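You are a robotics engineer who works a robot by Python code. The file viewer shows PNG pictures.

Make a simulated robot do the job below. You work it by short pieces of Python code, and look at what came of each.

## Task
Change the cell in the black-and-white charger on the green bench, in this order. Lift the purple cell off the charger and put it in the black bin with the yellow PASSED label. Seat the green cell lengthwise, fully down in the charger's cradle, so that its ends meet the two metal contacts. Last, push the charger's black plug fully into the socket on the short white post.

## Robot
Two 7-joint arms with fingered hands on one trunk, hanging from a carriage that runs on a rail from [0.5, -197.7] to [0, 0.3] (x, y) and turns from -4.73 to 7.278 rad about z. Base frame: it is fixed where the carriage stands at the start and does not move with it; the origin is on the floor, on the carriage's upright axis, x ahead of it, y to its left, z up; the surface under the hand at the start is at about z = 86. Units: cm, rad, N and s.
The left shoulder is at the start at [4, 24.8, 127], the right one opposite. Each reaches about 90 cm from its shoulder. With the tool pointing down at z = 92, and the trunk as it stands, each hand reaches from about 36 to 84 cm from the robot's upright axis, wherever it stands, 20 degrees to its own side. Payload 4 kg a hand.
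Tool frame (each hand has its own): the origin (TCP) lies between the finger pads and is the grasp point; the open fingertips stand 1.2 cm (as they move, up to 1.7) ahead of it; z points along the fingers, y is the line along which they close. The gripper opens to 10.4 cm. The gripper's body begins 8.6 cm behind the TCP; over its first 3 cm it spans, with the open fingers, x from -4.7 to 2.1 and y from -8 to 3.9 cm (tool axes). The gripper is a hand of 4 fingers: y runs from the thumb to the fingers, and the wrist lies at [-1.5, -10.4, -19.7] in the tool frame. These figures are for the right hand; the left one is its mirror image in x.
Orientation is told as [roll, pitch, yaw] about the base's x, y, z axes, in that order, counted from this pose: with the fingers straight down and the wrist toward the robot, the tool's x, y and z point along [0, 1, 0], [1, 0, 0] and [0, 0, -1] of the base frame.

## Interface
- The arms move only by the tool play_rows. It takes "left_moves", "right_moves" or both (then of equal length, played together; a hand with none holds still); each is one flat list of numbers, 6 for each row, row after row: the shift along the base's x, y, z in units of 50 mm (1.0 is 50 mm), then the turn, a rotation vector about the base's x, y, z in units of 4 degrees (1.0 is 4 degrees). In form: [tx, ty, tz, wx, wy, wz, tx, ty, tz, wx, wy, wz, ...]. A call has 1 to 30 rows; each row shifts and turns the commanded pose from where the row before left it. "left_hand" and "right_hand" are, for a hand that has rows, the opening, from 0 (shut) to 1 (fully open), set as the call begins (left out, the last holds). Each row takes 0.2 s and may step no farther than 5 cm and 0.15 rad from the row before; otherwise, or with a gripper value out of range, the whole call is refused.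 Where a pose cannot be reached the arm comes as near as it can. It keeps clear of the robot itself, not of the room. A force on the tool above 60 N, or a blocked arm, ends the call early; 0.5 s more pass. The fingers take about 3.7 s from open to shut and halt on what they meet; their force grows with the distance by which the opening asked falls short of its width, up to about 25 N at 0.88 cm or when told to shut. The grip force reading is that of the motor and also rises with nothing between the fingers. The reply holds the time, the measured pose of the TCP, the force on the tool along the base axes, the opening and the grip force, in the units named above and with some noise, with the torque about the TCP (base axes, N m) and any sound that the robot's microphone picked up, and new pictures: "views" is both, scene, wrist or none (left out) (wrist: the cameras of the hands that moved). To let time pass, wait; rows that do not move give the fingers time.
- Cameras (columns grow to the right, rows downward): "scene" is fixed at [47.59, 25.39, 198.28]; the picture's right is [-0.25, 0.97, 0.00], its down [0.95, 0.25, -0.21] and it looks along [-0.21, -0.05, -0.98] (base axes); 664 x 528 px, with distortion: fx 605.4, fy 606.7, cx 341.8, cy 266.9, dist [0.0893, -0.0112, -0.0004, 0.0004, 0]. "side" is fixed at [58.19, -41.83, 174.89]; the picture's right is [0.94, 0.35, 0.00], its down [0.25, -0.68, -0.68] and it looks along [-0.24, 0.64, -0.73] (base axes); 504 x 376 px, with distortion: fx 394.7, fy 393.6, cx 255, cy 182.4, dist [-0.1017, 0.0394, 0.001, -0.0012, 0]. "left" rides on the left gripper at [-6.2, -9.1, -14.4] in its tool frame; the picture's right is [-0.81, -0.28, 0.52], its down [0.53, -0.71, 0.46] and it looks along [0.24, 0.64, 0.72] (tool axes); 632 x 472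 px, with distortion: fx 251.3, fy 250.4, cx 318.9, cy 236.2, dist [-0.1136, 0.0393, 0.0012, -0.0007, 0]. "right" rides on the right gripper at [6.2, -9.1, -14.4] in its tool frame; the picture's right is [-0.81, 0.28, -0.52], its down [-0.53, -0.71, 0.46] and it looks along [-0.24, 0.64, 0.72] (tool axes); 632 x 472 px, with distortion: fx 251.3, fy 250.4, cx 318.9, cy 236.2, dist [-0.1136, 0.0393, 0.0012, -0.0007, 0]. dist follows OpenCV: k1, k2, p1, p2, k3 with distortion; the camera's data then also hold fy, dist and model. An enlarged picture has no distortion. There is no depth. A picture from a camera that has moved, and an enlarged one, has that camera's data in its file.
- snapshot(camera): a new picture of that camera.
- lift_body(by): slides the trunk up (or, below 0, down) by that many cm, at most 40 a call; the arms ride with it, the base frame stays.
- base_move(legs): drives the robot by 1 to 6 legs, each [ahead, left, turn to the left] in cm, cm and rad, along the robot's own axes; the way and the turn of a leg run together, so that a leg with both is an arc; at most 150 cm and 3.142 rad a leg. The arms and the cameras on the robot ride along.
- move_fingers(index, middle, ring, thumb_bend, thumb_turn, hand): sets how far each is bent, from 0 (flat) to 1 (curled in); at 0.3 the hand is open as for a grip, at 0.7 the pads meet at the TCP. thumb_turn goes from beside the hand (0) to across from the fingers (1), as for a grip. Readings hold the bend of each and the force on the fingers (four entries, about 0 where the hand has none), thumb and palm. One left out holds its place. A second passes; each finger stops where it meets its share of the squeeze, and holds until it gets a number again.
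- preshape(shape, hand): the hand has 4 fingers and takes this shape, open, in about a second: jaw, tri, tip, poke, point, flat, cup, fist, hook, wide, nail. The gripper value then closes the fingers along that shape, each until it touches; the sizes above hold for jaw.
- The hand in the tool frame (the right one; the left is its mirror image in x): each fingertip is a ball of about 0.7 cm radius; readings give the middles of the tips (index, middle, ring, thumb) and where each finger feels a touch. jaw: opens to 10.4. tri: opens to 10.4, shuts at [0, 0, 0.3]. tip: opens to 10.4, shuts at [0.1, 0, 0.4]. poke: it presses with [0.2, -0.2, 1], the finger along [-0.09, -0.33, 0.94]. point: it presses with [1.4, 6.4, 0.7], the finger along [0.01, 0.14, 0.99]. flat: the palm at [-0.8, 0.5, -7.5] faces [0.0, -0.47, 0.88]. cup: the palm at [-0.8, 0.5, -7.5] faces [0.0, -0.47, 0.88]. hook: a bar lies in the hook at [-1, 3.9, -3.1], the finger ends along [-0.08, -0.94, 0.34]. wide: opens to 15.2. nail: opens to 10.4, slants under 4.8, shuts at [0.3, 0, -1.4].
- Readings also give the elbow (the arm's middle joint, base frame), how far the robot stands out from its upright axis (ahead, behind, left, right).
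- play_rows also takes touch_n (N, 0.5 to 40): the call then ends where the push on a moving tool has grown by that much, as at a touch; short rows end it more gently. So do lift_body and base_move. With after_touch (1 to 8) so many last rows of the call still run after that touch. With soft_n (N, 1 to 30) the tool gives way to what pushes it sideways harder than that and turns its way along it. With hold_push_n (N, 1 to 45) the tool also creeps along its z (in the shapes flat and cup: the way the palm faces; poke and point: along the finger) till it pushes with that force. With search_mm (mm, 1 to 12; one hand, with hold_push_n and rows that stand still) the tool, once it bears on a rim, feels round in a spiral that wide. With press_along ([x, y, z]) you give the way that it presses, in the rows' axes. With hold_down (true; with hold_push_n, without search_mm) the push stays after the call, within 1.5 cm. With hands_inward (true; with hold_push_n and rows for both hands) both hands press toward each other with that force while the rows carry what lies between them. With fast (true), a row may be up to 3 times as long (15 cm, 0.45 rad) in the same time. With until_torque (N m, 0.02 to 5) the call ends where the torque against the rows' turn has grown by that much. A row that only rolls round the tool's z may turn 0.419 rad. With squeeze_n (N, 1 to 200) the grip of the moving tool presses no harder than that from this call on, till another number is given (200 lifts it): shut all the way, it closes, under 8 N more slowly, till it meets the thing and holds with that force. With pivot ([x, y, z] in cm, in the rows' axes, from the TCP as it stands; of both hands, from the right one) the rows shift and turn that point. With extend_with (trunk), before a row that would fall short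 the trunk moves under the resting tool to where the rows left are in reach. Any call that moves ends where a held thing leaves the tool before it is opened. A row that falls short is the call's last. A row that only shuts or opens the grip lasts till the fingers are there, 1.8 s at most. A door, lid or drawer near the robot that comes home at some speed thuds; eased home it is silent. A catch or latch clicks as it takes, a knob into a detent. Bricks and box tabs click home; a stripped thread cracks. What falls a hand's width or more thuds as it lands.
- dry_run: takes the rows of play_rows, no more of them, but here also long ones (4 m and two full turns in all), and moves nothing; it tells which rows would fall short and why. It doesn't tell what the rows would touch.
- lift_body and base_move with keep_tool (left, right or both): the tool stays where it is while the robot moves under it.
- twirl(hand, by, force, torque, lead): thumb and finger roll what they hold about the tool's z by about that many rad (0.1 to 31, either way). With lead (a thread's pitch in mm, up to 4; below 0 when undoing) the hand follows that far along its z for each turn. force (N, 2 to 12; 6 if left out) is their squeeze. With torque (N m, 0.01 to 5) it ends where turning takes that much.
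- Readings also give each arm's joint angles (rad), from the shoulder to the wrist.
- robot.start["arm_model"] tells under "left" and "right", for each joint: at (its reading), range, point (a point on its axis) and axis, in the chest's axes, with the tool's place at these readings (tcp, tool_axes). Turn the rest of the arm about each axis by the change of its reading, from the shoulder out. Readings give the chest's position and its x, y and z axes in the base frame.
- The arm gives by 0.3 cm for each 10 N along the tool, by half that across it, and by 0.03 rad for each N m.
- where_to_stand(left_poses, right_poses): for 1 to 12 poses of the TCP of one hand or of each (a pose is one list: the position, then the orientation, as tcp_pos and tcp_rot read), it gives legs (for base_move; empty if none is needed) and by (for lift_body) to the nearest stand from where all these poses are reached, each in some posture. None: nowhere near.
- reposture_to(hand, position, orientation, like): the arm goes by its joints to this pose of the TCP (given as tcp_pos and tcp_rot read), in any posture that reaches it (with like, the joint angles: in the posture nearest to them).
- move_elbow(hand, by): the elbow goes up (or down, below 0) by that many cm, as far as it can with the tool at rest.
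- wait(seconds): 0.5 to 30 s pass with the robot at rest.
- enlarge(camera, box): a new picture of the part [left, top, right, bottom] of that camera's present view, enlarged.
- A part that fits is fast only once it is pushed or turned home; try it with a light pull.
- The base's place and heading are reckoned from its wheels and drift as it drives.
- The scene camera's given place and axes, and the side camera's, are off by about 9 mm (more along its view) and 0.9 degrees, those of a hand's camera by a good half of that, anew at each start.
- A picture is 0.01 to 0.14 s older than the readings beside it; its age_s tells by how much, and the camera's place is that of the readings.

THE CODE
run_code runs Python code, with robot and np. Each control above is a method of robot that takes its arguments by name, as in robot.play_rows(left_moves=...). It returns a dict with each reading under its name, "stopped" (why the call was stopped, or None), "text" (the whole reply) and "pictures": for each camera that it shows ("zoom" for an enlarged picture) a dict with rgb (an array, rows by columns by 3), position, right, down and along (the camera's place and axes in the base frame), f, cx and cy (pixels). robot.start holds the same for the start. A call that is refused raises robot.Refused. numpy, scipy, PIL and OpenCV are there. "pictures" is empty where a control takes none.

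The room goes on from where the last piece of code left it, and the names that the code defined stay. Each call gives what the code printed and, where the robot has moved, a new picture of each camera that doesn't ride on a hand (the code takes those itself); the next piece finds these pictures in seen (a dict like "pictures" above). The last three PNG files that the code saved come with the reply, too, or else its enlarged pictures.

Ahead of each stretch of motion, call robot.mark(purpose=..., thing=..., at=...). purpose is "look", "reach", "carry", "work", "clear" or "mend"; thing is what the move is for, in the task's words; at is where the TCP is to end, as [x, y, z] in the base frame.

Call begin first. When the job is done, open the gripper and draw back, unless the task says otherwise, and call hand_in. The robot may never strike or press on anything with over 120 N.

Request:
begin()

```text
The code runs in /workdir/runs/start0.
clock: 0.0
left_tcp_pos: [36.57, 52.03, 123.29]
left_tcp_rot: [0.0, 0.0, -0.002]
left_contact_force: [0.8, -0.9, -0.1]
left_torque: [0.0, 0.01, 0.01]
left_grip_width: 10.37
left_grip_force: 0.0
left_shape: jaw
left_bend: [0.3, 0.3, 0.3, 0.3, 0.97]
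left_finger forces: [0.1, 0.0, 0.1, 0.1, 0.1, 0.0]
left_fingertips: [[-0.6, 5.77, 0.28], [1.15, 5.84, 0.27], [2.75, 6.04, 0.01], [0.03, -5.87, 0.24]]
left_joint angles: [-0.307, 1.175, 1.091, 2.077, 1.419, -1.766, 0.15]
left_elbow: [2.45, 56.09, 117.24]
right_tcp_pos: [52.41, 6.95, 130.38]
right_tcp_rot: [0.001, 0.0, 0.001]
right_contact_force: [-0.1, 0.1, -0.4]
right_torque: [-0.01, -0.02, 0.03]
right_grip_width: 10.38
right_grip_force: 0.1
right_shape: jaw
right_bend: [0.3, 0.3, 0.3, 0.3, 0.97]
right_finger forces: [0.0, 0.1, 0.0, 0.0, 0.0, 0.0]
right_fingertips: [[0.6, 5.82, 0.32], [-1.07, 5.95, 0.45], [-2.71, 5.91, 0.04], [0.05, -5.86, 0.12]]
right_joint angles: [2.033, 0.183, -1.47, 1.492, -1.756, 1.621, -1.845]
right_elbow: [32.9, -27.74, 141.75]
trunk travel left (down, up): [-39.2, 37.1]
robot x, y, heading: [-0.12, -0.36, 0.003]
stands out: [60.2, 9.4, 62.4, 34.2]
chest position: [-0.04, -0.09, 127.05]
chest axes: [[1.0, 0.0, 0.0], [0.0, 1.0, 0.0], [0.0, 0.0, 1.0]]
at 0 s; pictures: scene, side
```

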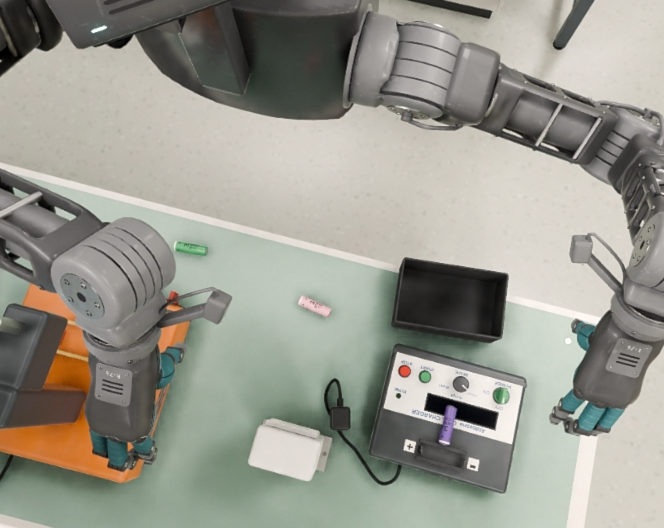

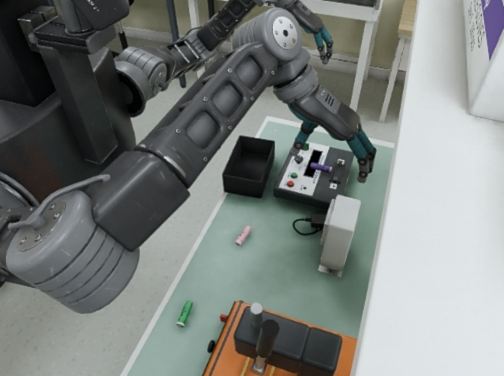

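```python
import cv2, json
from PIL import Image
st=robot.start
print(st.keys())
for k,v in st['pictures'].items():
    print(k,{a:(b if a!='rgb' else b.shape) for a,b in v.items()})
print(json.dumps(st['arm_model'],default=str)[:3500])
z1=robot.enlarge(camera='scene',box=[360,330,540,500])
z2=robot.enlarge(camera='scene',box=[235,365,415,500])
z3=robot.enlarge(camera='side',box=[265,130,385,290])
print(z1['text'])
```

```text
dict_keys(['stopped', 'text', 'clock', 'left_tcp_pos', 'left_tcp_rot', 'left_contact_force', 'left_torque', 'left_grip_width', 'left_grip_force', 'left_shape', 'left_bend', 'left_finger forces', 'left_fingertips', 'left_joint angles', 'left_elbow', 'right_tcp_pos', 'right_tcp_rot', 'right_contact_force', 'right_torque', 'right_grip_width', 'right_grip_force', 'right_shape', 'right_bend', 'right_finger forces', 'right_fingertips', 'right_joint angles', 'right_elbow', 'trunk travel left (down, up)', 'robot x, y, heading', 'stands out', 'chest position', 'chest axes', 'pictures', 'arm_model'])
scene {'position': array([ 47.59,  25.39, 198.28]), 'right': array([-0.2516,  0.9678,  0.    ]), 'down': array([ 0.9455,  0.2458, -0.2134]), 'along': array([-0.2065, -0.0537, -0.977 ]), 'f': 605.4, 'cx': 341.8, 'cy': 266.9, 'fy': 606.7, 'dist': array([ 0.0893, -0.0112, -0.0004,  0.0004,  0.    ]), 'model': 'radial', 'age_s': 0.037, 'rgb': (528, 664, 3)}
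right {'position': array([ 43.53,  13.13, 144.93]), 'right': array([ 0.2755, -0.8109,  0.5162]), 'down': array([-0.7129, -0.5326, -0.4562]), 'along': array([ 0.6449, -0.2424, -0.7249]), 'f': 251.3, 'cx': 318.9, 'cy': 236.2, 'fy': 250.4, 'dist': array([-0.1136,  0.0393,  0.0012, -0.0007,  0.    ]), 'model': 'radial', 'age_s': 0.041, 'rgb': (472, 632, 3)}
left {'position': array([ 27.48,  45.99, 137.47]), 'right': array([-0.2766, -0.8097, -0.5177]), 'down': array([-0.7117,  0.5345, -0.4558]), 'along': array([ 0.6457,  0.2423, -0.7241]), 'f': 251.3, 'cx': 318.9, 'cy': 236.2, 'fy': 250.4, 'dist': array([-0.1136,  0.0393,  0.0012, -0.0007,  0.    ]), 'model': 'radial', 'age_s': 0.053, 'rgb': (472, 632, 3)}
side {'position': array([ 58.19, -41.83, 174.89]), 'right': array([0.9377, 0.3474, 0.    ]), 'down': array([ 0.2535, -0.6842, -0.6838]), 'along': array([-0.2375,  0.6412, -0.7297]), 'f': 394.7, 'cx': 255.0, 'cy': 182.4, 'fy': 393.6, 'dist': array([-0.1017,  0.0394,  0.001 , -0.0012,  0.    ]), 'model': 'radial', 'age_s': 0.059, 'rgb': (376, 504, 3)}
{"left": {"at": [-0.30665, 1.17391, 1.09083, 2.07694, 1.4193, -1.76627, 0.1501], "range": [[-1.15192, 2.96706], [-0.40143, 2.56563], [-2.56563, 2.56563], [0.03491, 2.51327], [-2.86234, 2.86234], [-2.00713, 2.00713], [-3.00197, 3.00197]], "point": [[4.0, 17.65, 0.0], [4.0, 24.83, 0.0], [2.86, 33.8, -3.58], [2.33, 55.81, -9.98], [10.43, 57.14, -1.71], [26.15, 53.62, 15.95], [29.46, 53.62, 11.56]], "axis": [[0.0, -1.0, 0.0], [0.9533, 0.0, -0.3019], [0.1167, -0.9223, 0.3684], [0.7171, -0.1784, -0.6738], [-0.6576, 0.1474, -0.7389], [-0.1202, -0.9886, -0.0902], [-0.6019, 0.0004, 0.7986]], "slides": [false, false, false, false, false, false, false], "tcp": [36.6, 52.12, -3.77], "tool_axes": [[0.0008, 1.0, 0.0001], [1.0, -0.0008, 0.0001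], [0.0001, 0.0001, -1.0]]}, "right": {"at": [2.03261, 0.18309, -1.47044, 1.49295, -1.75632, 1.62124, -1.84569], "range": [[-1.15192, 2.96706], [-0.40143, 2.56563], [-2.56563, 2.56563], [0.03491, 2.51327], [-2.86234, 2.86234], [-2.00713, 2.00713], [-3.00197, 3.00197]], "point": [[4.0, -17.65, 0.0], [4.0, -24.83, 0.0], [12.57, -26.6, 4.27], [32.92, -27.73, 14.74], [37.68, -17.71, 18.34], [42.12, 5.27, 23.22], [45.43, 5.27, 18.83]], "axis": [[0.0, -1.0, 0.0], [0.4456, 0.0, -0.8952], [0.8803, -0.1821, 0.4382], [-0.4597, -0.0986, 0.8826], [0.1857, 0.9612, 0.204], [-0.7688, 0.2714, -0.5791], [0.6018, 0.0008, -0.7986]], "slides": [false, false, false, false, false, false, false], "tcp": [52.57, 6.79, 3.5], "tool_axes": [[-0.0004, 1.0, 0.0007], [1.0, 0.0004, 0.0], [0.0, 0.0007, -1.0]]}}
3.13 times; it has an f, cx and cy of its own
at 0 s; pictures: 002_zoom.png, 003_zoom.png, 004_zoom.png
```

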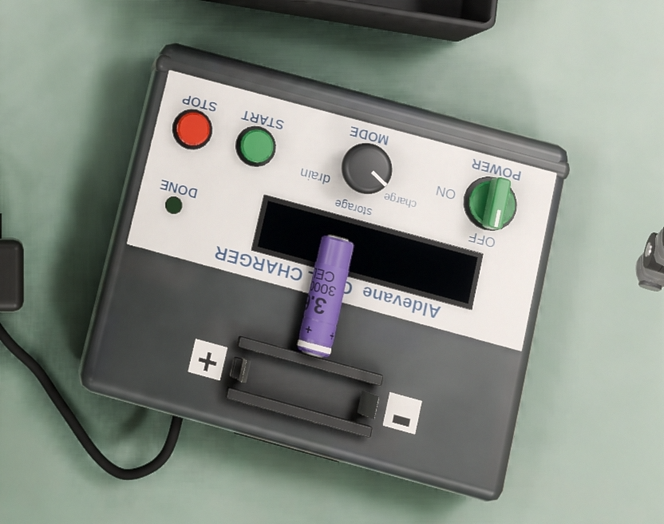

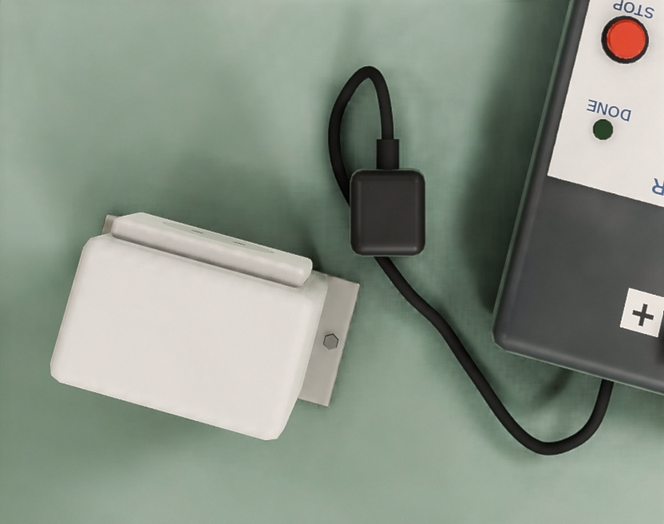

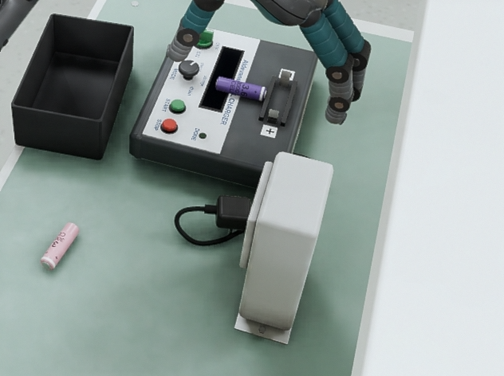

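```python
for c in ['left','right']:
    p=robot.snapshot(camera=c)['pictures'][c]
    Image.fromarray(p['rgb']).resize((1264,944),Image.LANCZOS).save(f'{c}0.png')
p=robot.snapshot(camera='side')['pictures']['side']
Image.fromarray(p['rgb']).resize((1260,940),Image.LANCZOS).save(f'side0.png')
```

```text
at 0 s; pictures: left0.png, right0.png, side0.png
```

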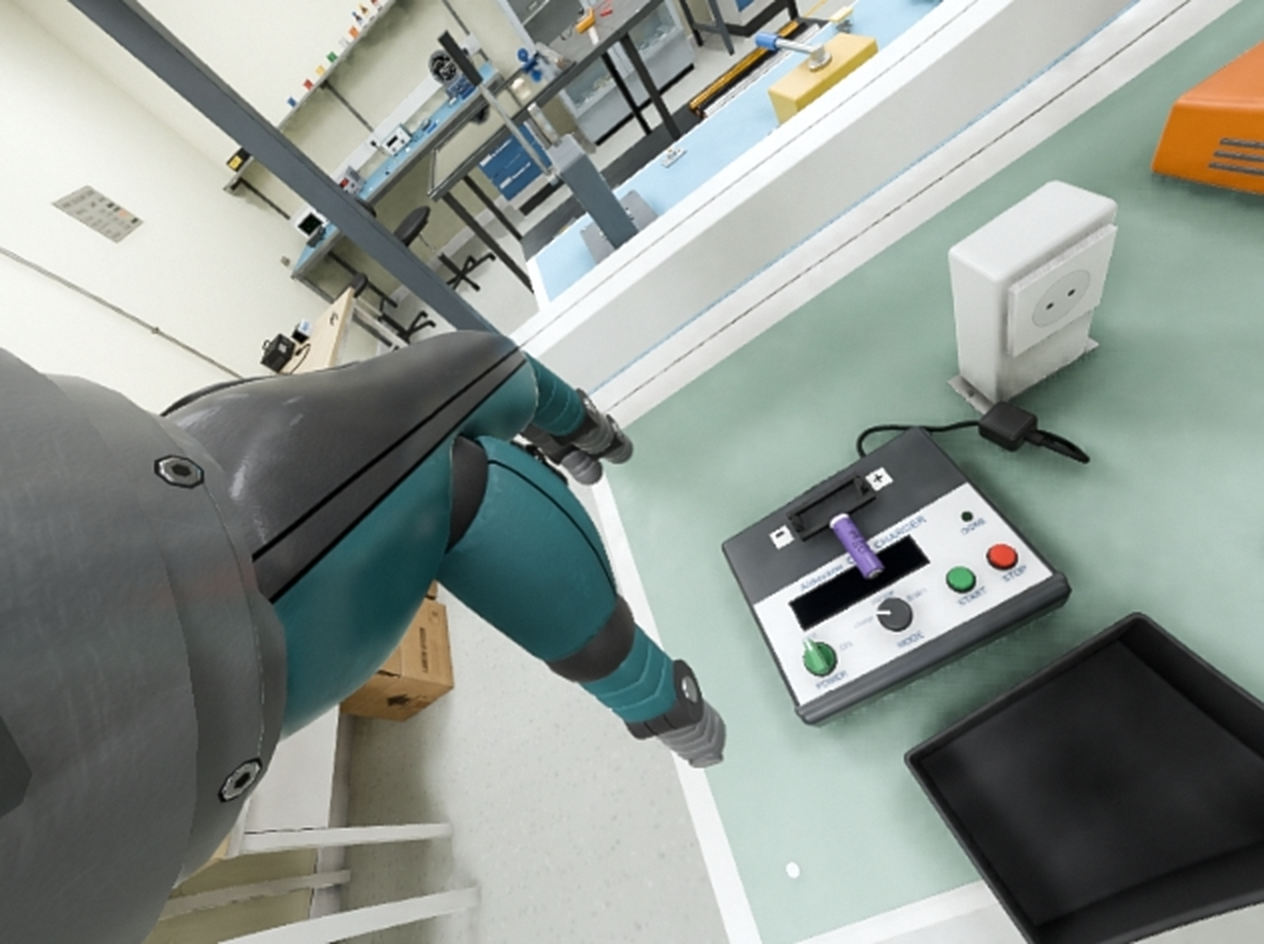

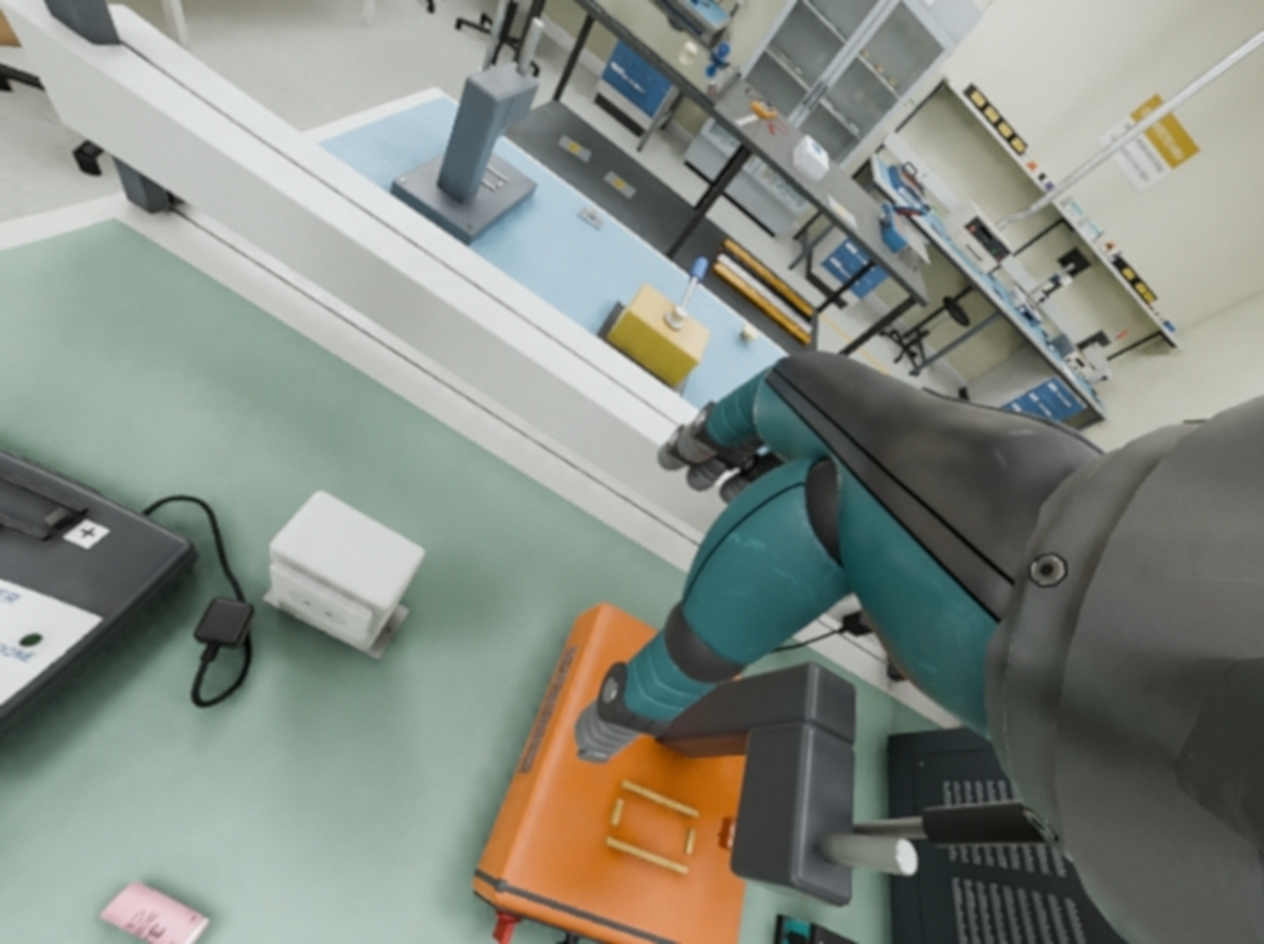

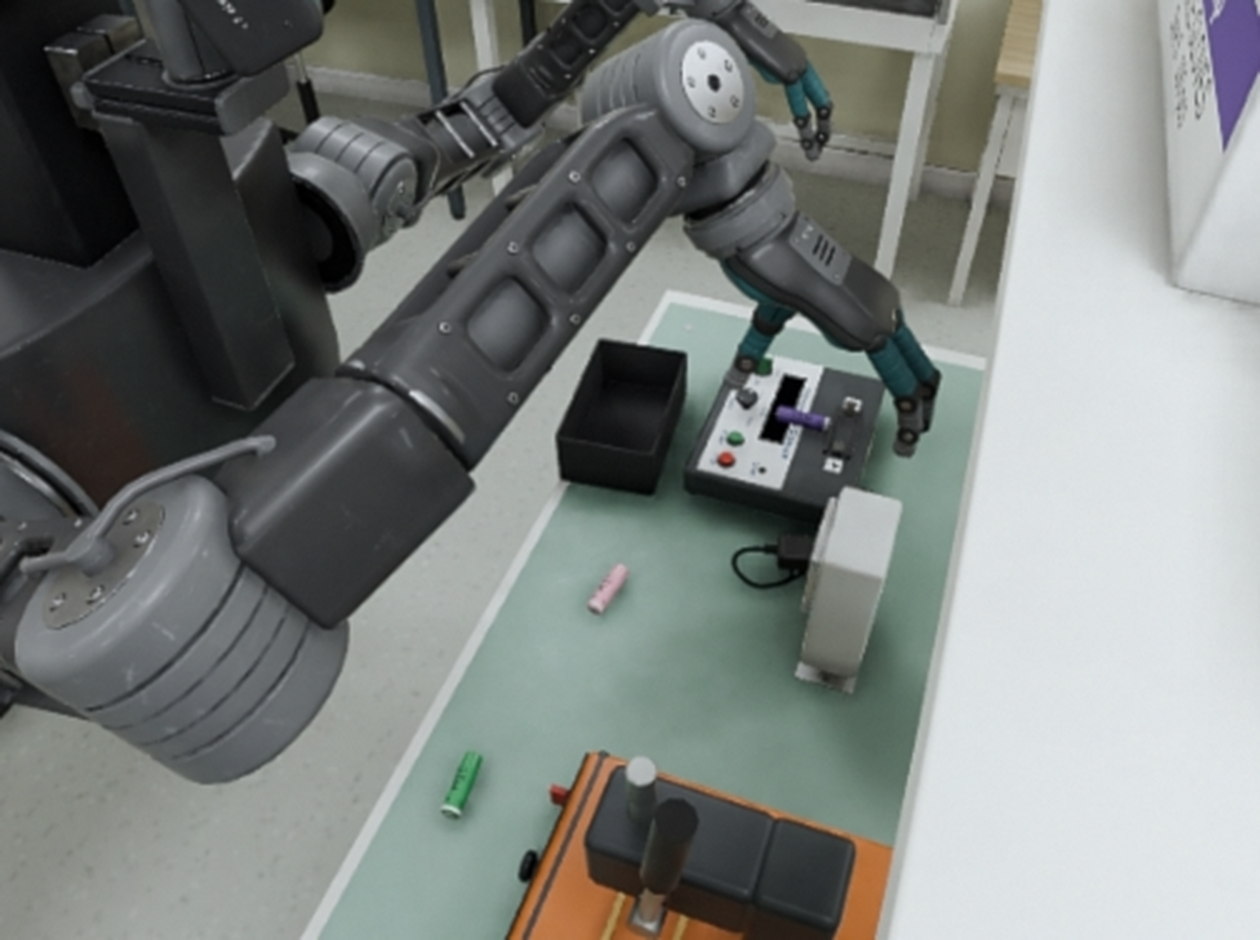

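```python
from scipy.spatial.transform import Rotation as Rot
from scipy.optimize import least_squares
np.set_printoptions(precision=3,suppress=True,linewidth=150)
def ray(p,u,v):
    fx=p['f'];fy=p.get('fy',fx)
    K=np.array([[fx,0,p['cx']],[0,fy,p['cy']],[0,0,1.]])
    d=p.get('dist',None)
    if d is None: d=np.zeros(5)
    xy=cv2.undistortPointsIter(np.array([[[u,v]]],float),K,np.array(d,float),None,None,(cv2.TERM_CRITERIA_COUNT|cv2.TERM_CRITERIA_EPS,100,1e-9))[0,0]
    r=np.array(p['right'])*xy[0]+np.array(p['down'])*xy[1]+np.array(p['along'])
    return np.array(p['position'],float),r/np.linalg.norm(r)
def onz(p,u,v,z):
    o,r=ray(p,u,v); return o+r*(z-o[2])/r[2]
def proj(p,X):
    X=np.atleast_2d(np.array(X,float))
    fx=p['f'];fy=p.get('fy',fx)
    K=np.array([[fx,0,p['cx']],[0,fy,p['cy']],[0,0,1.]])
    d=p.get('dist',None)
    if d is None: d=np.zeros(5)
    Rm=np.array([p['right'],p['down'],p['along']])
    Xc=(X-np.array(p['position']))@Rm.T
    uv,_=cv2.projectPoints(Xc,np.zeros(3),np.zeros(3),K,np.array(d,float))
    return uv[:,0]
def tri(obs):
    A=np.zeros((3,3));b=np.zeros(3);rs=[]
    for p,u,v in obs:
        o,r=ray(p,u,v);M=np.eye(3)-np.outer(r,r);A+=M;b+=M@o;rs.append((o,M))
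    X=np.linalg.solve(A,b)
    return X,[float(np.linalg.norm(M@(X-o))) for o,M in rs]
def zoom(cam,box):
    return robot.enlarge(camera=cam,box=box)['pictures']['zoom']
Z={}
Z['sc_ch']=z1['pictures']['zoom'];Z['sc_post']=z2['pictures']['zoom'];Z['si_ch']=z3['pictures']['zoom']
print({a:(b if a!='rgb' else b.shape) for a,b in Z['sc_ch'].items()})
Z['sc_cr']=zoom('scene',[390,395,500,483])
Z['si_cr']=zoom('side',[285,140,369,203])
Z['l_cr']=zoom('left',[370,220,475,299])
```

```text
{'position': array([ 47.59,  25.39, 198.28]), 'right': array([-0.252,  0.968,  0.   ]), 'down': array([ 0.946,  0.246, -0.213]), 'along': array([-0.206, -0.054, -0.977]), 'f': 1893.0, 'cx': -2.8, 'cy': -195.0, 'age_s': 0.037, 'rgb': (524, 664, 3)}
at 0 s; pictures: 008_zoom.png, 009_zoom.png, 010_zoom.png
```

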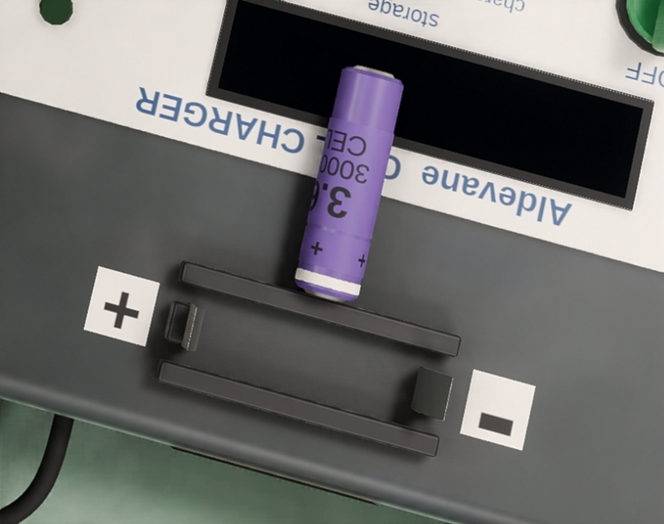

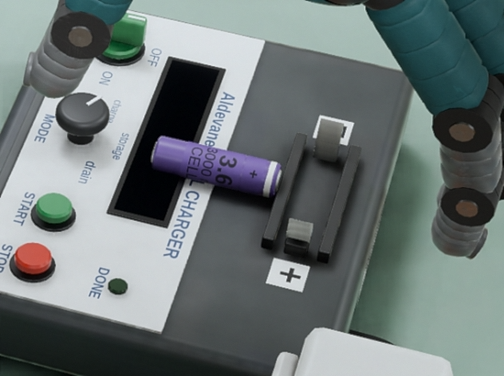

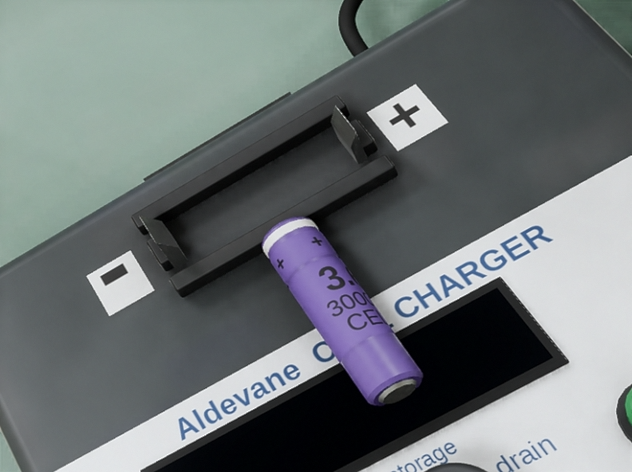

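```python
Z['sc_gr']=zoom('scene',[140,205,250,293])
Z['si_gr']=zoom('side',[145,282,229,345])
Z['l_plug']=zoom('left',[455,175,560,254])
```

```text
at 0 s; pictures: 011_zoom.png, 012_zoom.png, 013_zoom.png
```

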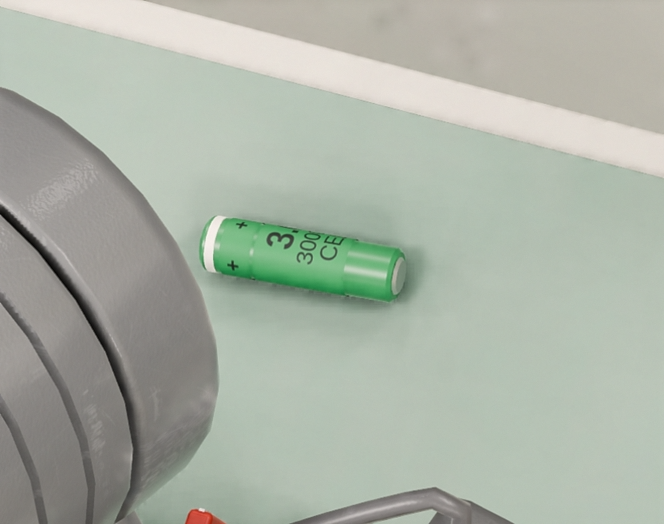

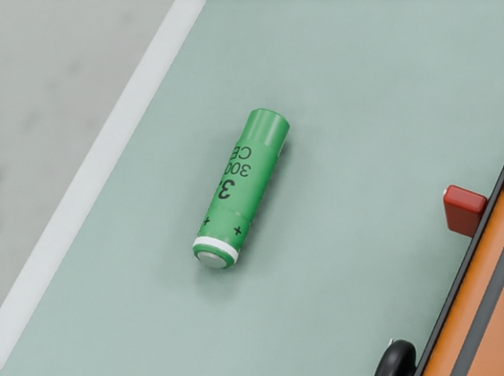

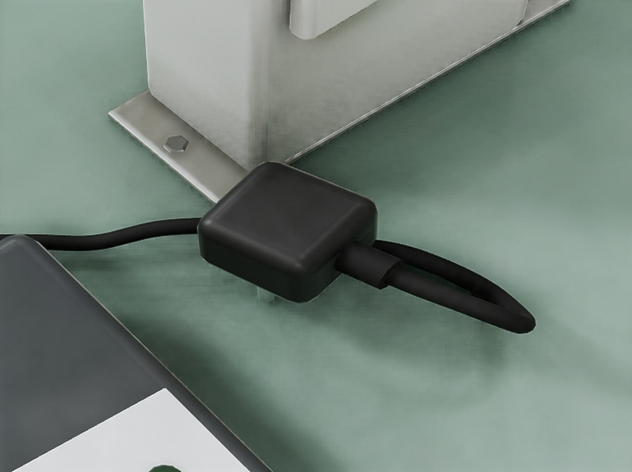

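```python
Z['l_sock']=zoom('left',[450,80,600,192])
Z['r_plug']=zoom('right',[80,240,230,360])
Z['si_plug']=zoom('side',[280,190,390,280])
```

```text
at 0 s; pictures: 014_zoom.png, 015_zoom.png, 016_zoom.png
```

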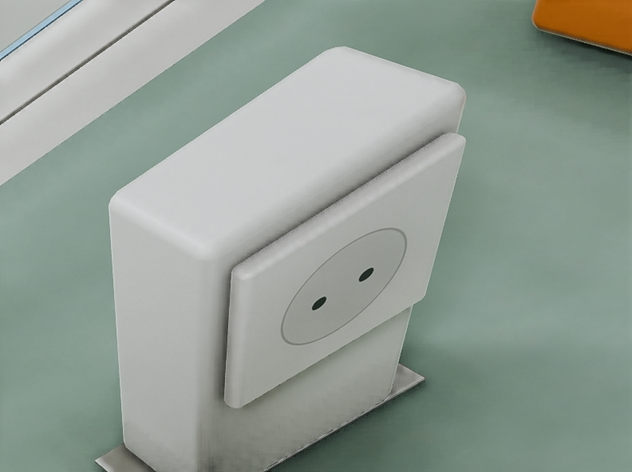

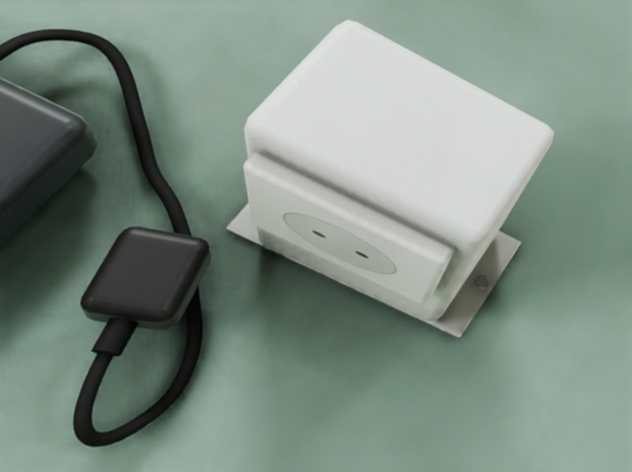

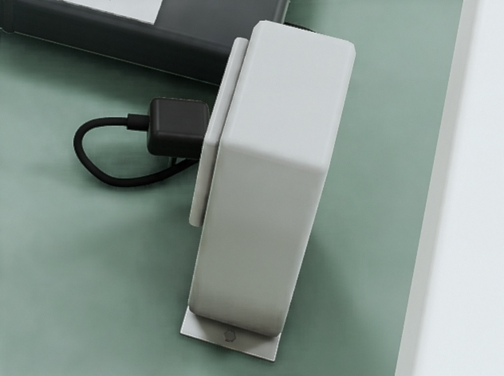

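```python
def save(p,name,crop=None,s=2,gamma=1.0):
    im=p['rgb']
    if crop: im=im[crop[1]:crop[3],crop[0]:crop[2]]
    im=(255*(im/255.)**gamma).astype(np.uint8)
    Image.fromarray(im).resize((int(im.shape[1]*s),int(im.shape[0]*s)),Image.BICUBIC).save(name)
Z['l_plug2']=zoom('left',[480,195,530,233])
Z['si_plug2']=zoom('side',[290,200,345,241])
Z['r_plug2']=zoom('right',[75,285,155,345])
save(Z['l_plug2'],'a.png',gamma=0.6)
save(Z['si_plug2'],'b.png',gamma=0.6)
save(Z['r_plug2'],'c.png',gamma=0.6)
```

```text
at 0 s; pictures: a.png, b.png, c.png
```

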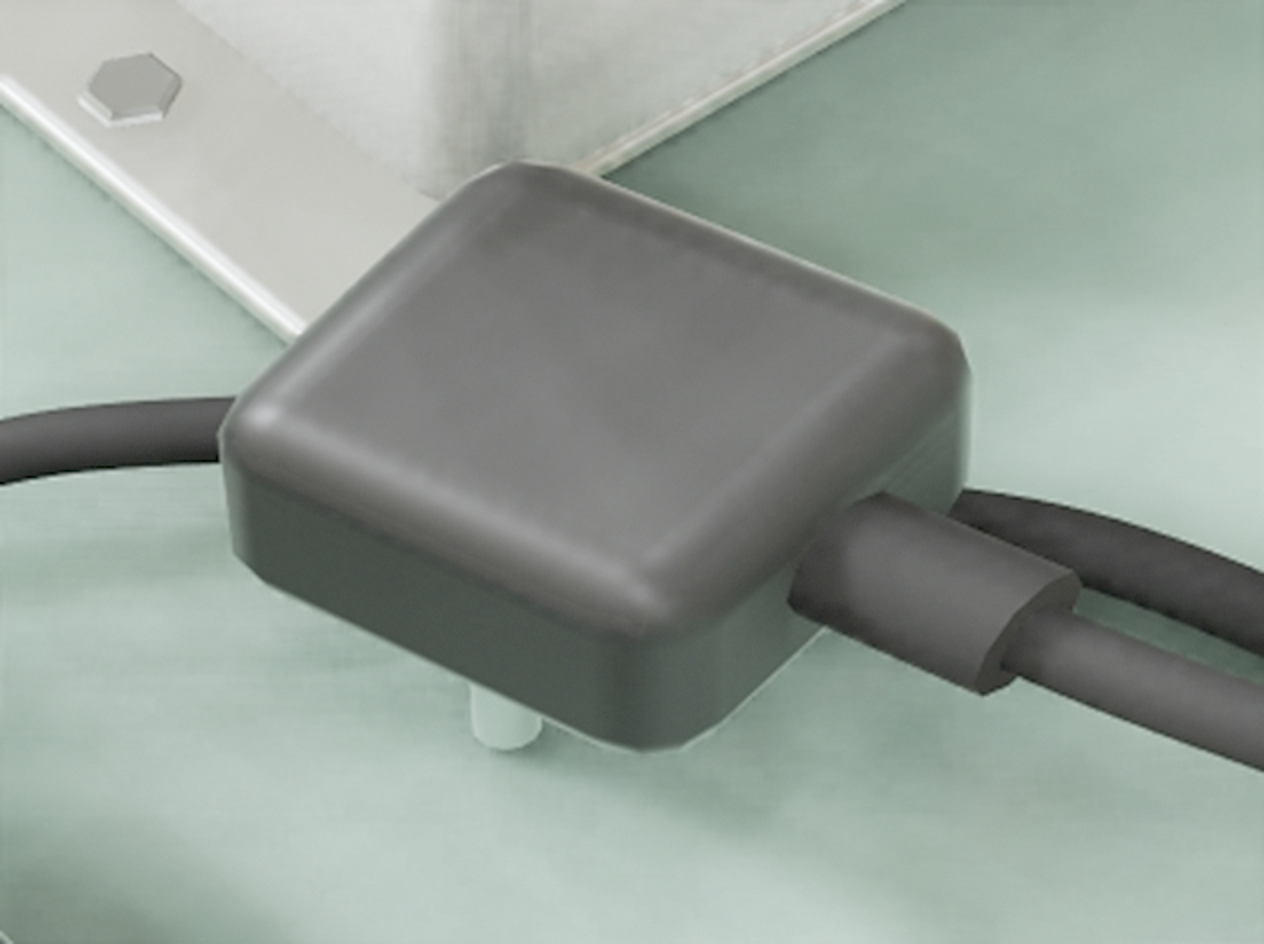

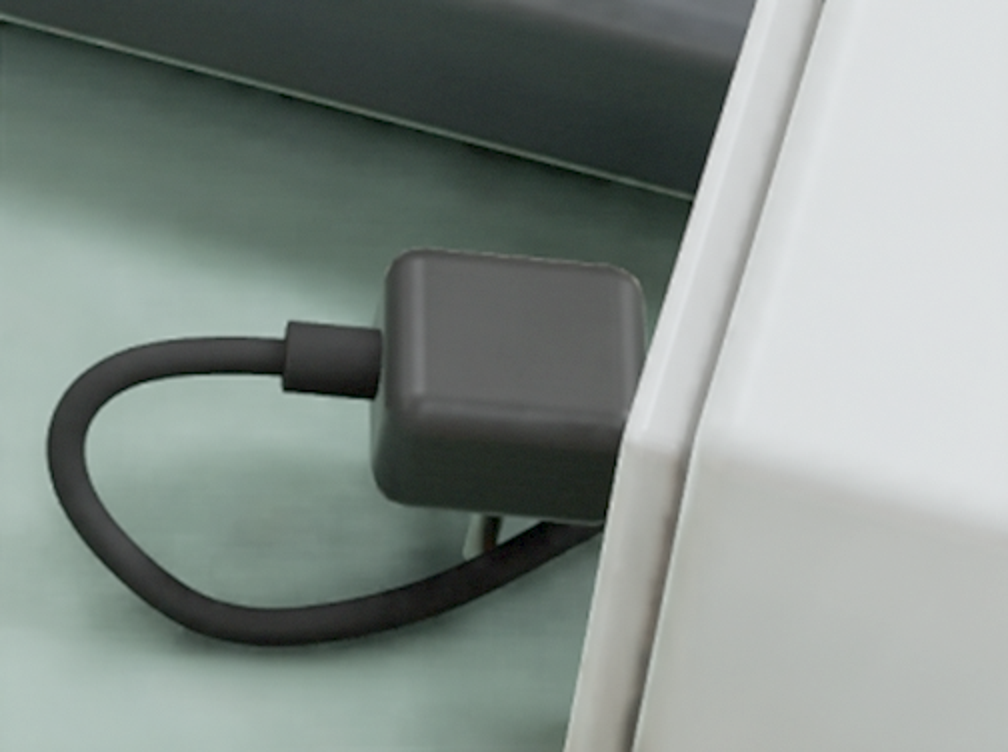

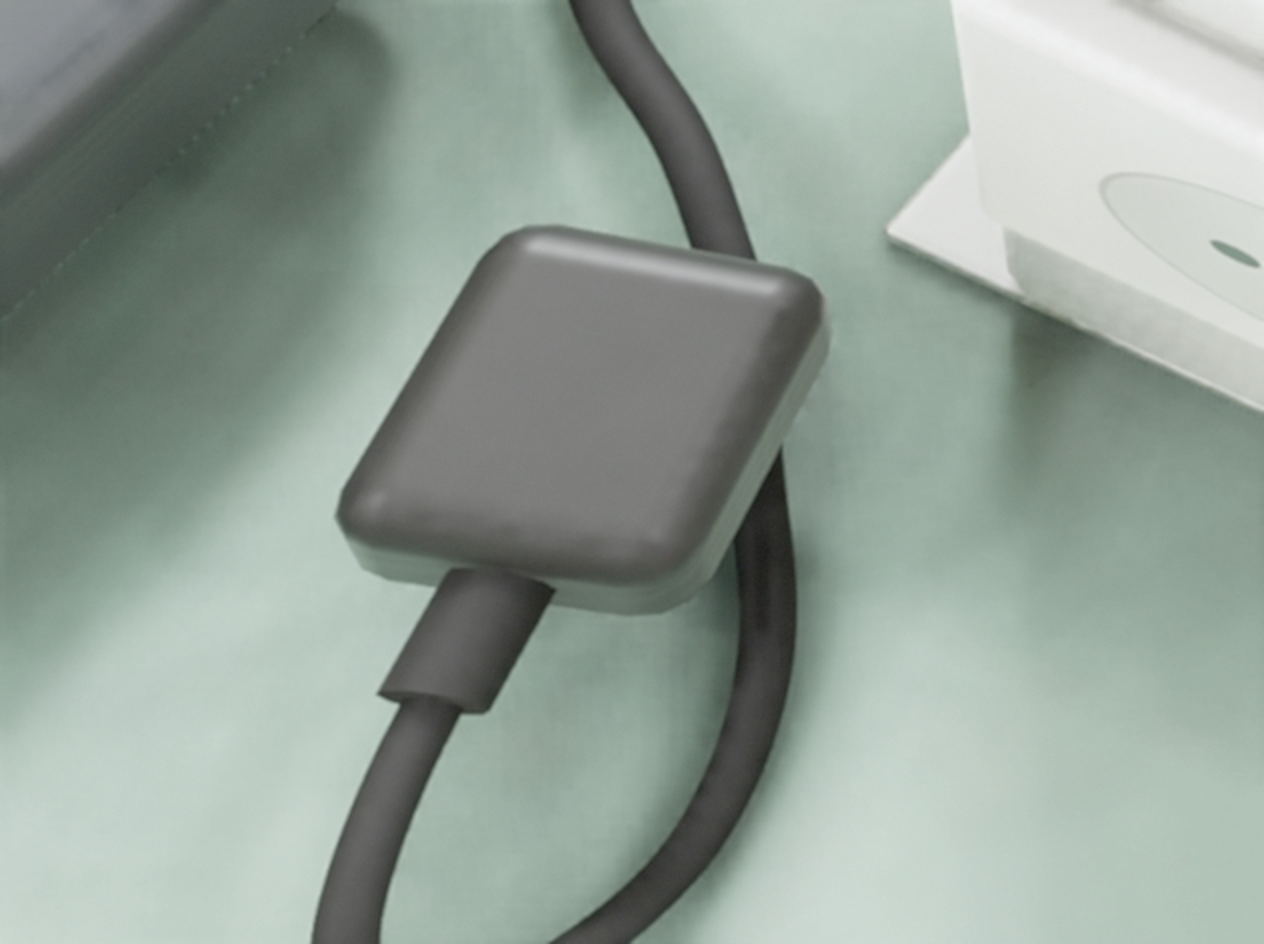

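```python
Z['r_ch']=zoom('right',[0,215,140,340])
save(Z['r_ch'],'a.png',s=2)
Z['l_ch']=zoom('left',[370,230,545,361])
save(Z['l_ch'],'b.png',s=2)
save(Z['si_cr'],'c.png',s=2)
```

```text
at 0 s; pictures: a.png, b.png, c.png
```

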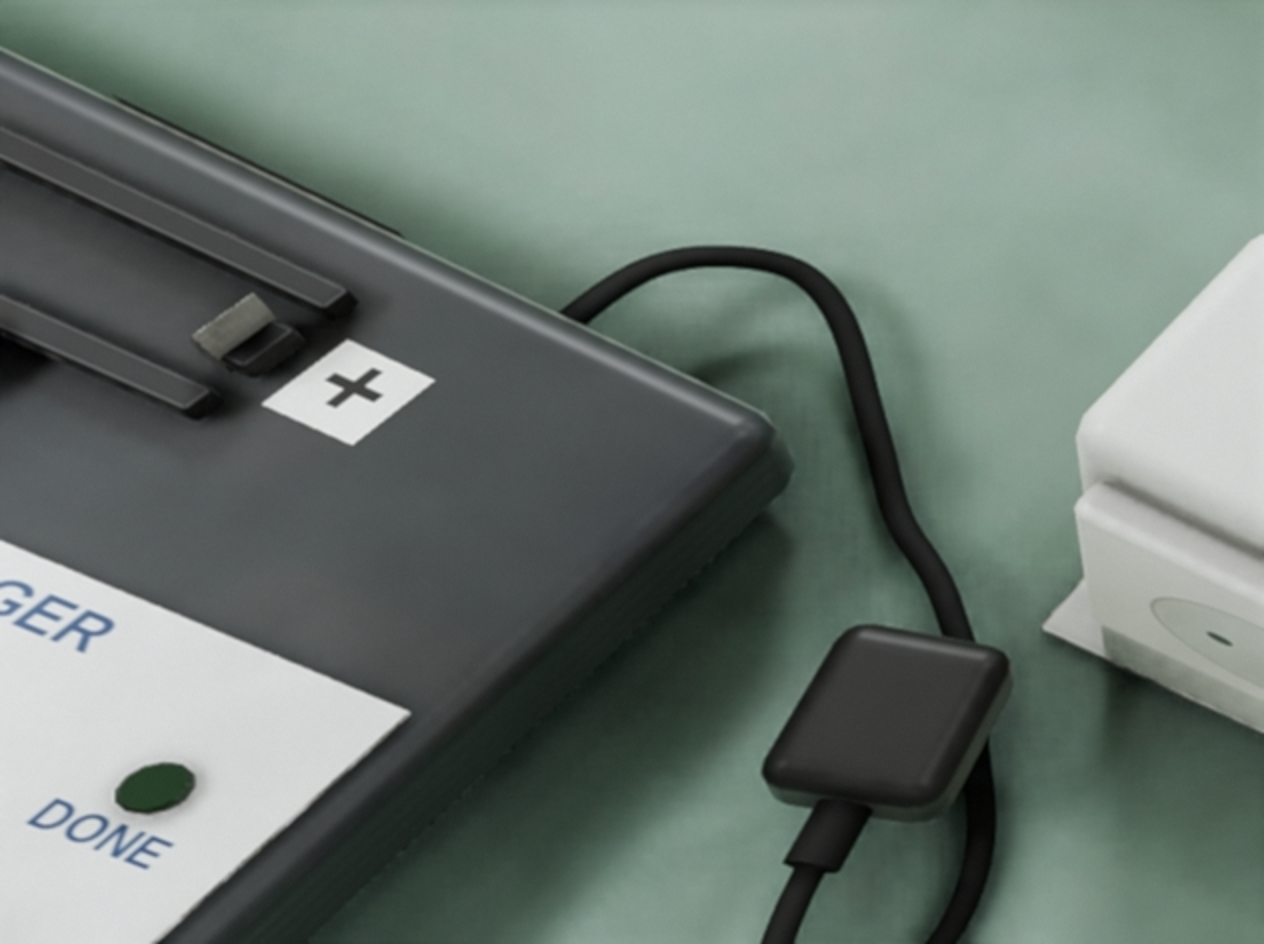

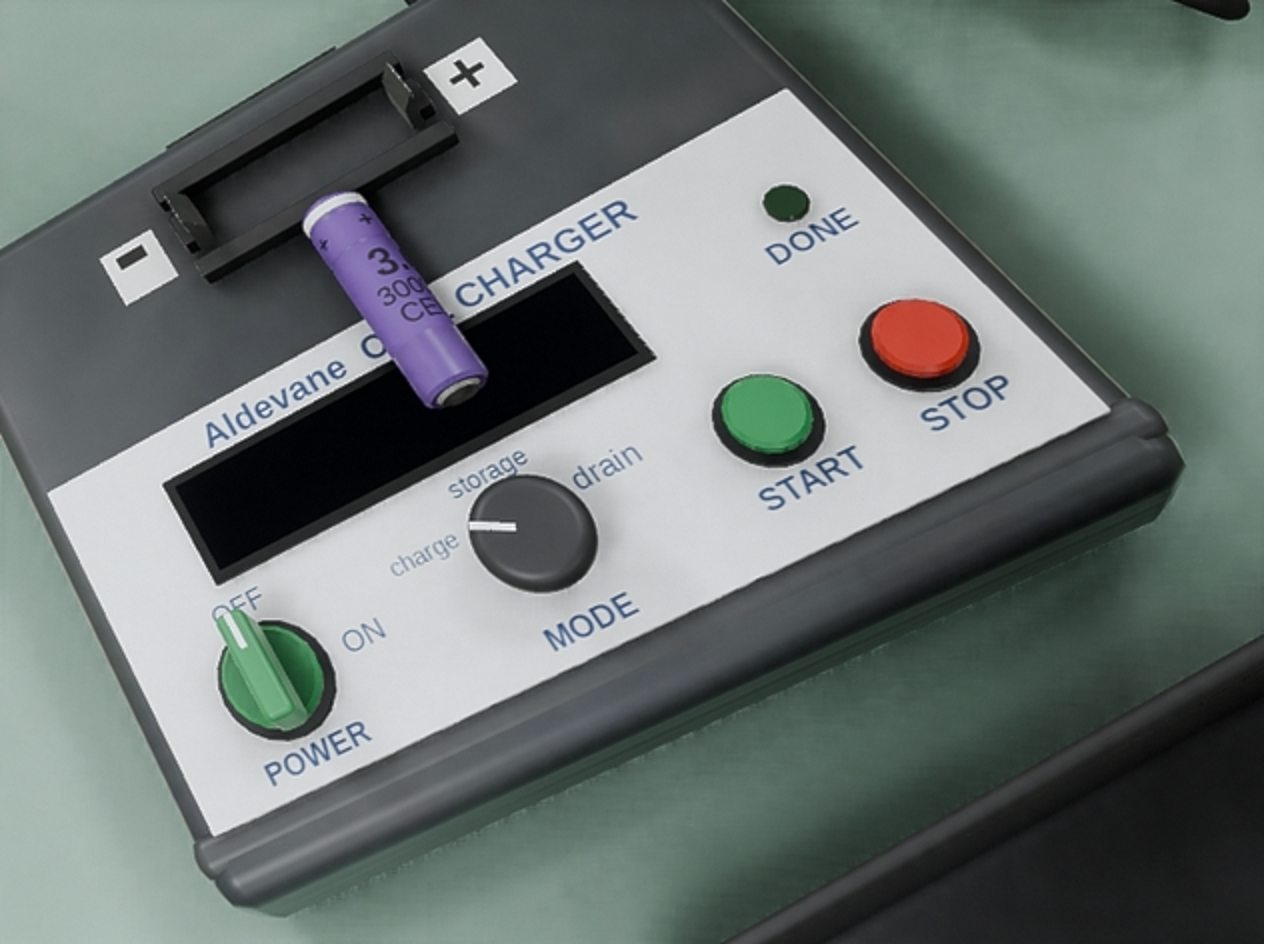

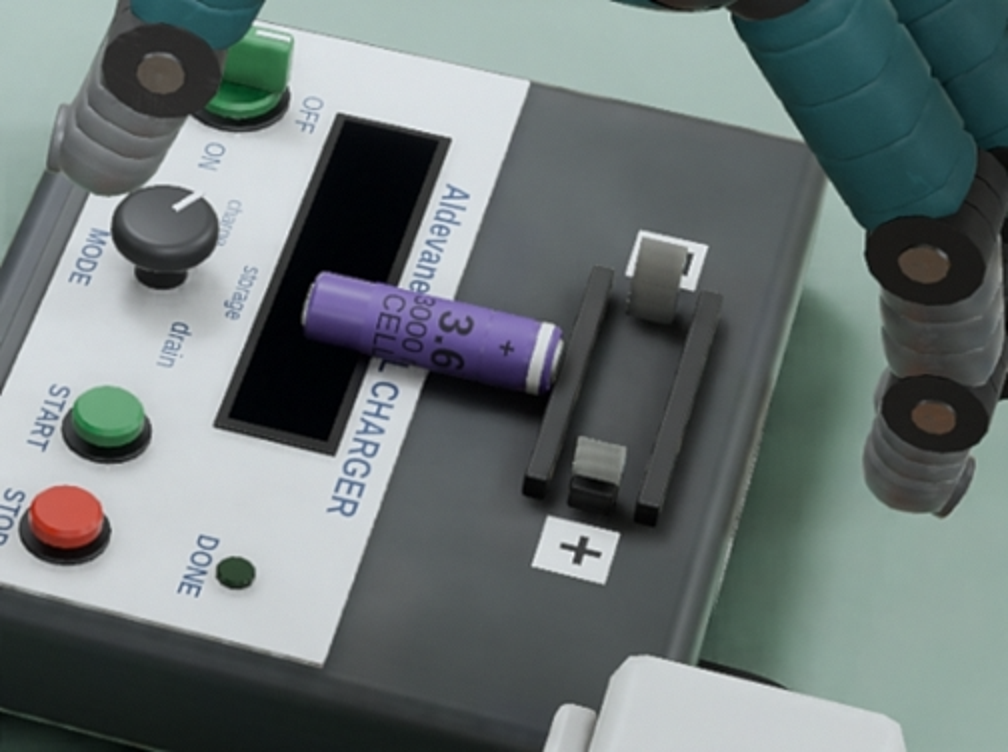

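```python
CAM={}  # picture name -> camera
def camof(n):
    return {'sc':'scene','si':'side','l':'left','r':'right'}[n.split('_')[0]]
OBS=[]
def add(pic,s,**pts):
    for k,(u,v) in pts.items():
        OBS.append((pic,k,(u+0.5)/s-0.5,(v+0.5)/s-0.5))
add('sc_cr',1,pNR=(98,266),pNL=(160,282),pFL=(146,345),pFR=(84,330),dFR=(207,95),dFL=(633,209),dNL=(654,100),mNR=(474,370),mNL=(536,386),mFL=(522,450),mFR=(461,434))
add('sc_ch',1,wFR=(127,245),wFL=(521,351),wNR=(169,70),wNL=(557,174),dNR=(264,195),led=(173.5,205))
add('si_cr',2,pNL=(546,516),pFL=(620,532),pFR=(605,584),pNR=(532,567),wFR=(323,664),wFL=(529,81),dFR=(335,456),dFL=(451,138),dNL=(338,113),dNR=(214,426),led=(236,571),mNL=(639,230),mFL=(709,245))
add('l_cr',1,pFL=(367,112),pFR=(414,84),pNR=(448,122),pNL=(398,151),mFL=(86,276),mFR=(132,250),mNR=(155,289),mNL=(106,315))
add('l_ch',2,wFR=(787,89),wFL=(48,493),wNR=(1110,412),wNL=(214,836),dFR=(579,261),dFL=(163,484),dNL=(218,585),dNR=(657,357),led=(787,202))
add('r_ch',2,pNL=(262,403),pFL=(350,340),pFR=(436,380),pNR=(353,446),wFR=(412,713),led=(154,787),bNL=(1042,628))
add('sc_post',1,bNL=(360,284),bFL=(329,406),bNR=(107,215),boltL=(331,341))
add('r_plug',1,bNL=(226,229),bNR=(460,337),bFR=(521,243),boltR=(481,282),hL=(319,233.5),hR=(362.5,254))
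add('l_plug',1,bFL=(108,115),boltL=(176,143))
add('l_sock',1,bNR=(425,378),hL=(319,303.5),hR=(366,274.5),bFL=(95,461))
add('si_plug',1,bNR=(181,332),bFR=(275,361),boltR=(230,335))
add('sc_gr',1,gC=(304,259)); add('si_gr',1,gC=(241,189))
CORR={c:np.zeros(6) for c in ['scene','side','left','right']}
def corr(p,c):
    q=dict(p); Rm=np.array([p['right'],p['down'],p['along']]).T
    q['position']=np.array(p['position'])+Rm@c[:3]
    R2=Rm@Rot.from_rotvec(c[3:]).as_matrix()
    q['right'],q['down'],q['along']=R2.T
    return q
def C(n): return corr(Z[n],CORR[camof(n)])
PRI={'scene':(0.6,0.6,1.0,.010),'side':(0.6,0.6,1.0,.010),'left':(.33,.33,.5,.0055),'right':(.33,.33,.5,.0055)}
KNOWN={}
def BA(verbose=True):
    global PT
    names=sorted({o[1] for o in OBS if len({oo[0] for oo in OBS if oo[1]==o[1]})>1 or o[1] in KNOWN})
    X0=[KNOWN[n][0] if n in KNOWN else tri([(C(o[0]),o[2],o[3]) for o in OBS if o[1]==n])[0] for n in names]
    cams=list(CORR)
    def res(x,detail=False):
        cc={c:x[6*i:6*i+6] for i,c in enumerate(cams)}
        P=dict(zip(names,x[24:].reshape(-1,3)))
        r=[];det=[]
        cache={}
        for pic,n,u,v in OBS:
            if n not in P: continue
            if pic not in cache: cache[pic]=corr(Z[pic],cc[camof(pic)])
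            e=proj(cache[pic],P[n])[0]-[u,v]; r+=list(e/1.0); det.append((pic,n,e))
        for c in cams:
            a=PRI[c]; r+=list(cc[c][:3]/np.array(a[:3]))+list(cc[c][3:]/a[3])
        for n,(X,s) in KNOWN.items():
            if n in P: r+=list((P[n]-X)/s)
        return det if detail else np.array(r)
    x0=np.concatenate([CORR[c] for c in cams]+list(X0))
    s=least_squares(res,x0,loss='soft_l1',x_scale='jac')
    for i,c in enumerate(cams): CORR[c]=s.x[6*i:6*i+6]
    PT=dict(zip(names,s.x[24:].reshape(-1,3)))
    if verbose:
        for c in cams: print(c,CORR[c][:3],np.degrees(CORR[c][3:]))
        for n in names: print(n,PT[n])
        det=res(s.x,True); print('rms',np.sqrt(np.mean([e@e for _,_,e in det])))
        for d in det:
            if np.linalg.norm(d[2])>2: print('big',d)
BA()
```

```text
scene [ 0.384 -0.14  -1.135] [ 0.119 -0.203 -0.2  ]
side [-0.169  0.272  0.057] [ 0.357 -0.32   0.67 ]
left [ 0.067 -0.248  0.225] [ 0.398 -0.081  0.015]
right [-0.146  0.026 -0.19 ] [-0.003 -0.167 -0.14 ]
bFL [60.111 25.533 85.955]
bFR [60.138 12.706 86.001]
bNL [54.258 25.521 85.958]
bNR [54.268 12.675 86.149]
boltL [57.168 24.866 86.319]
boltR [57.187 13.37  86.335]
dFL [45.469 52.134 90.981]
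dFR [45.485 39.597 90.982]
dNL [42.339 52.108 90.974]
dNR [42.378 39.565 91.019]
gC [27.491 -9.789 86.5  ]
hL [53.295 20.046 98.308]
hR [53.311 18.137 98.303]
led [44.219 34.801 91.201]
mFL [52.741 50.54  90.692]
mFR [52.763 48.744 90.626]
mNL [50.944 50.54  90.732]
mNR [50.963 48.725 90.697]
pFL [52.702 39.529 90.798]
pFR [52.736 37.756 90.753]
pNL [50.902 39.535 90.769]
pNR [50.92  37.731 90.751]
wFL [46.934 55.238 90.82 ]
wFR [46.941 32.794 90.874]
wNL [37.009 55.318 90.614]
wNR [36.957 32.796 90.808]
rms 0.6240018074551921
big ('l_cr', 'mNL', array([2.869, 0.117]))
at 0 s; pictures: none, as the robot has not moved
```

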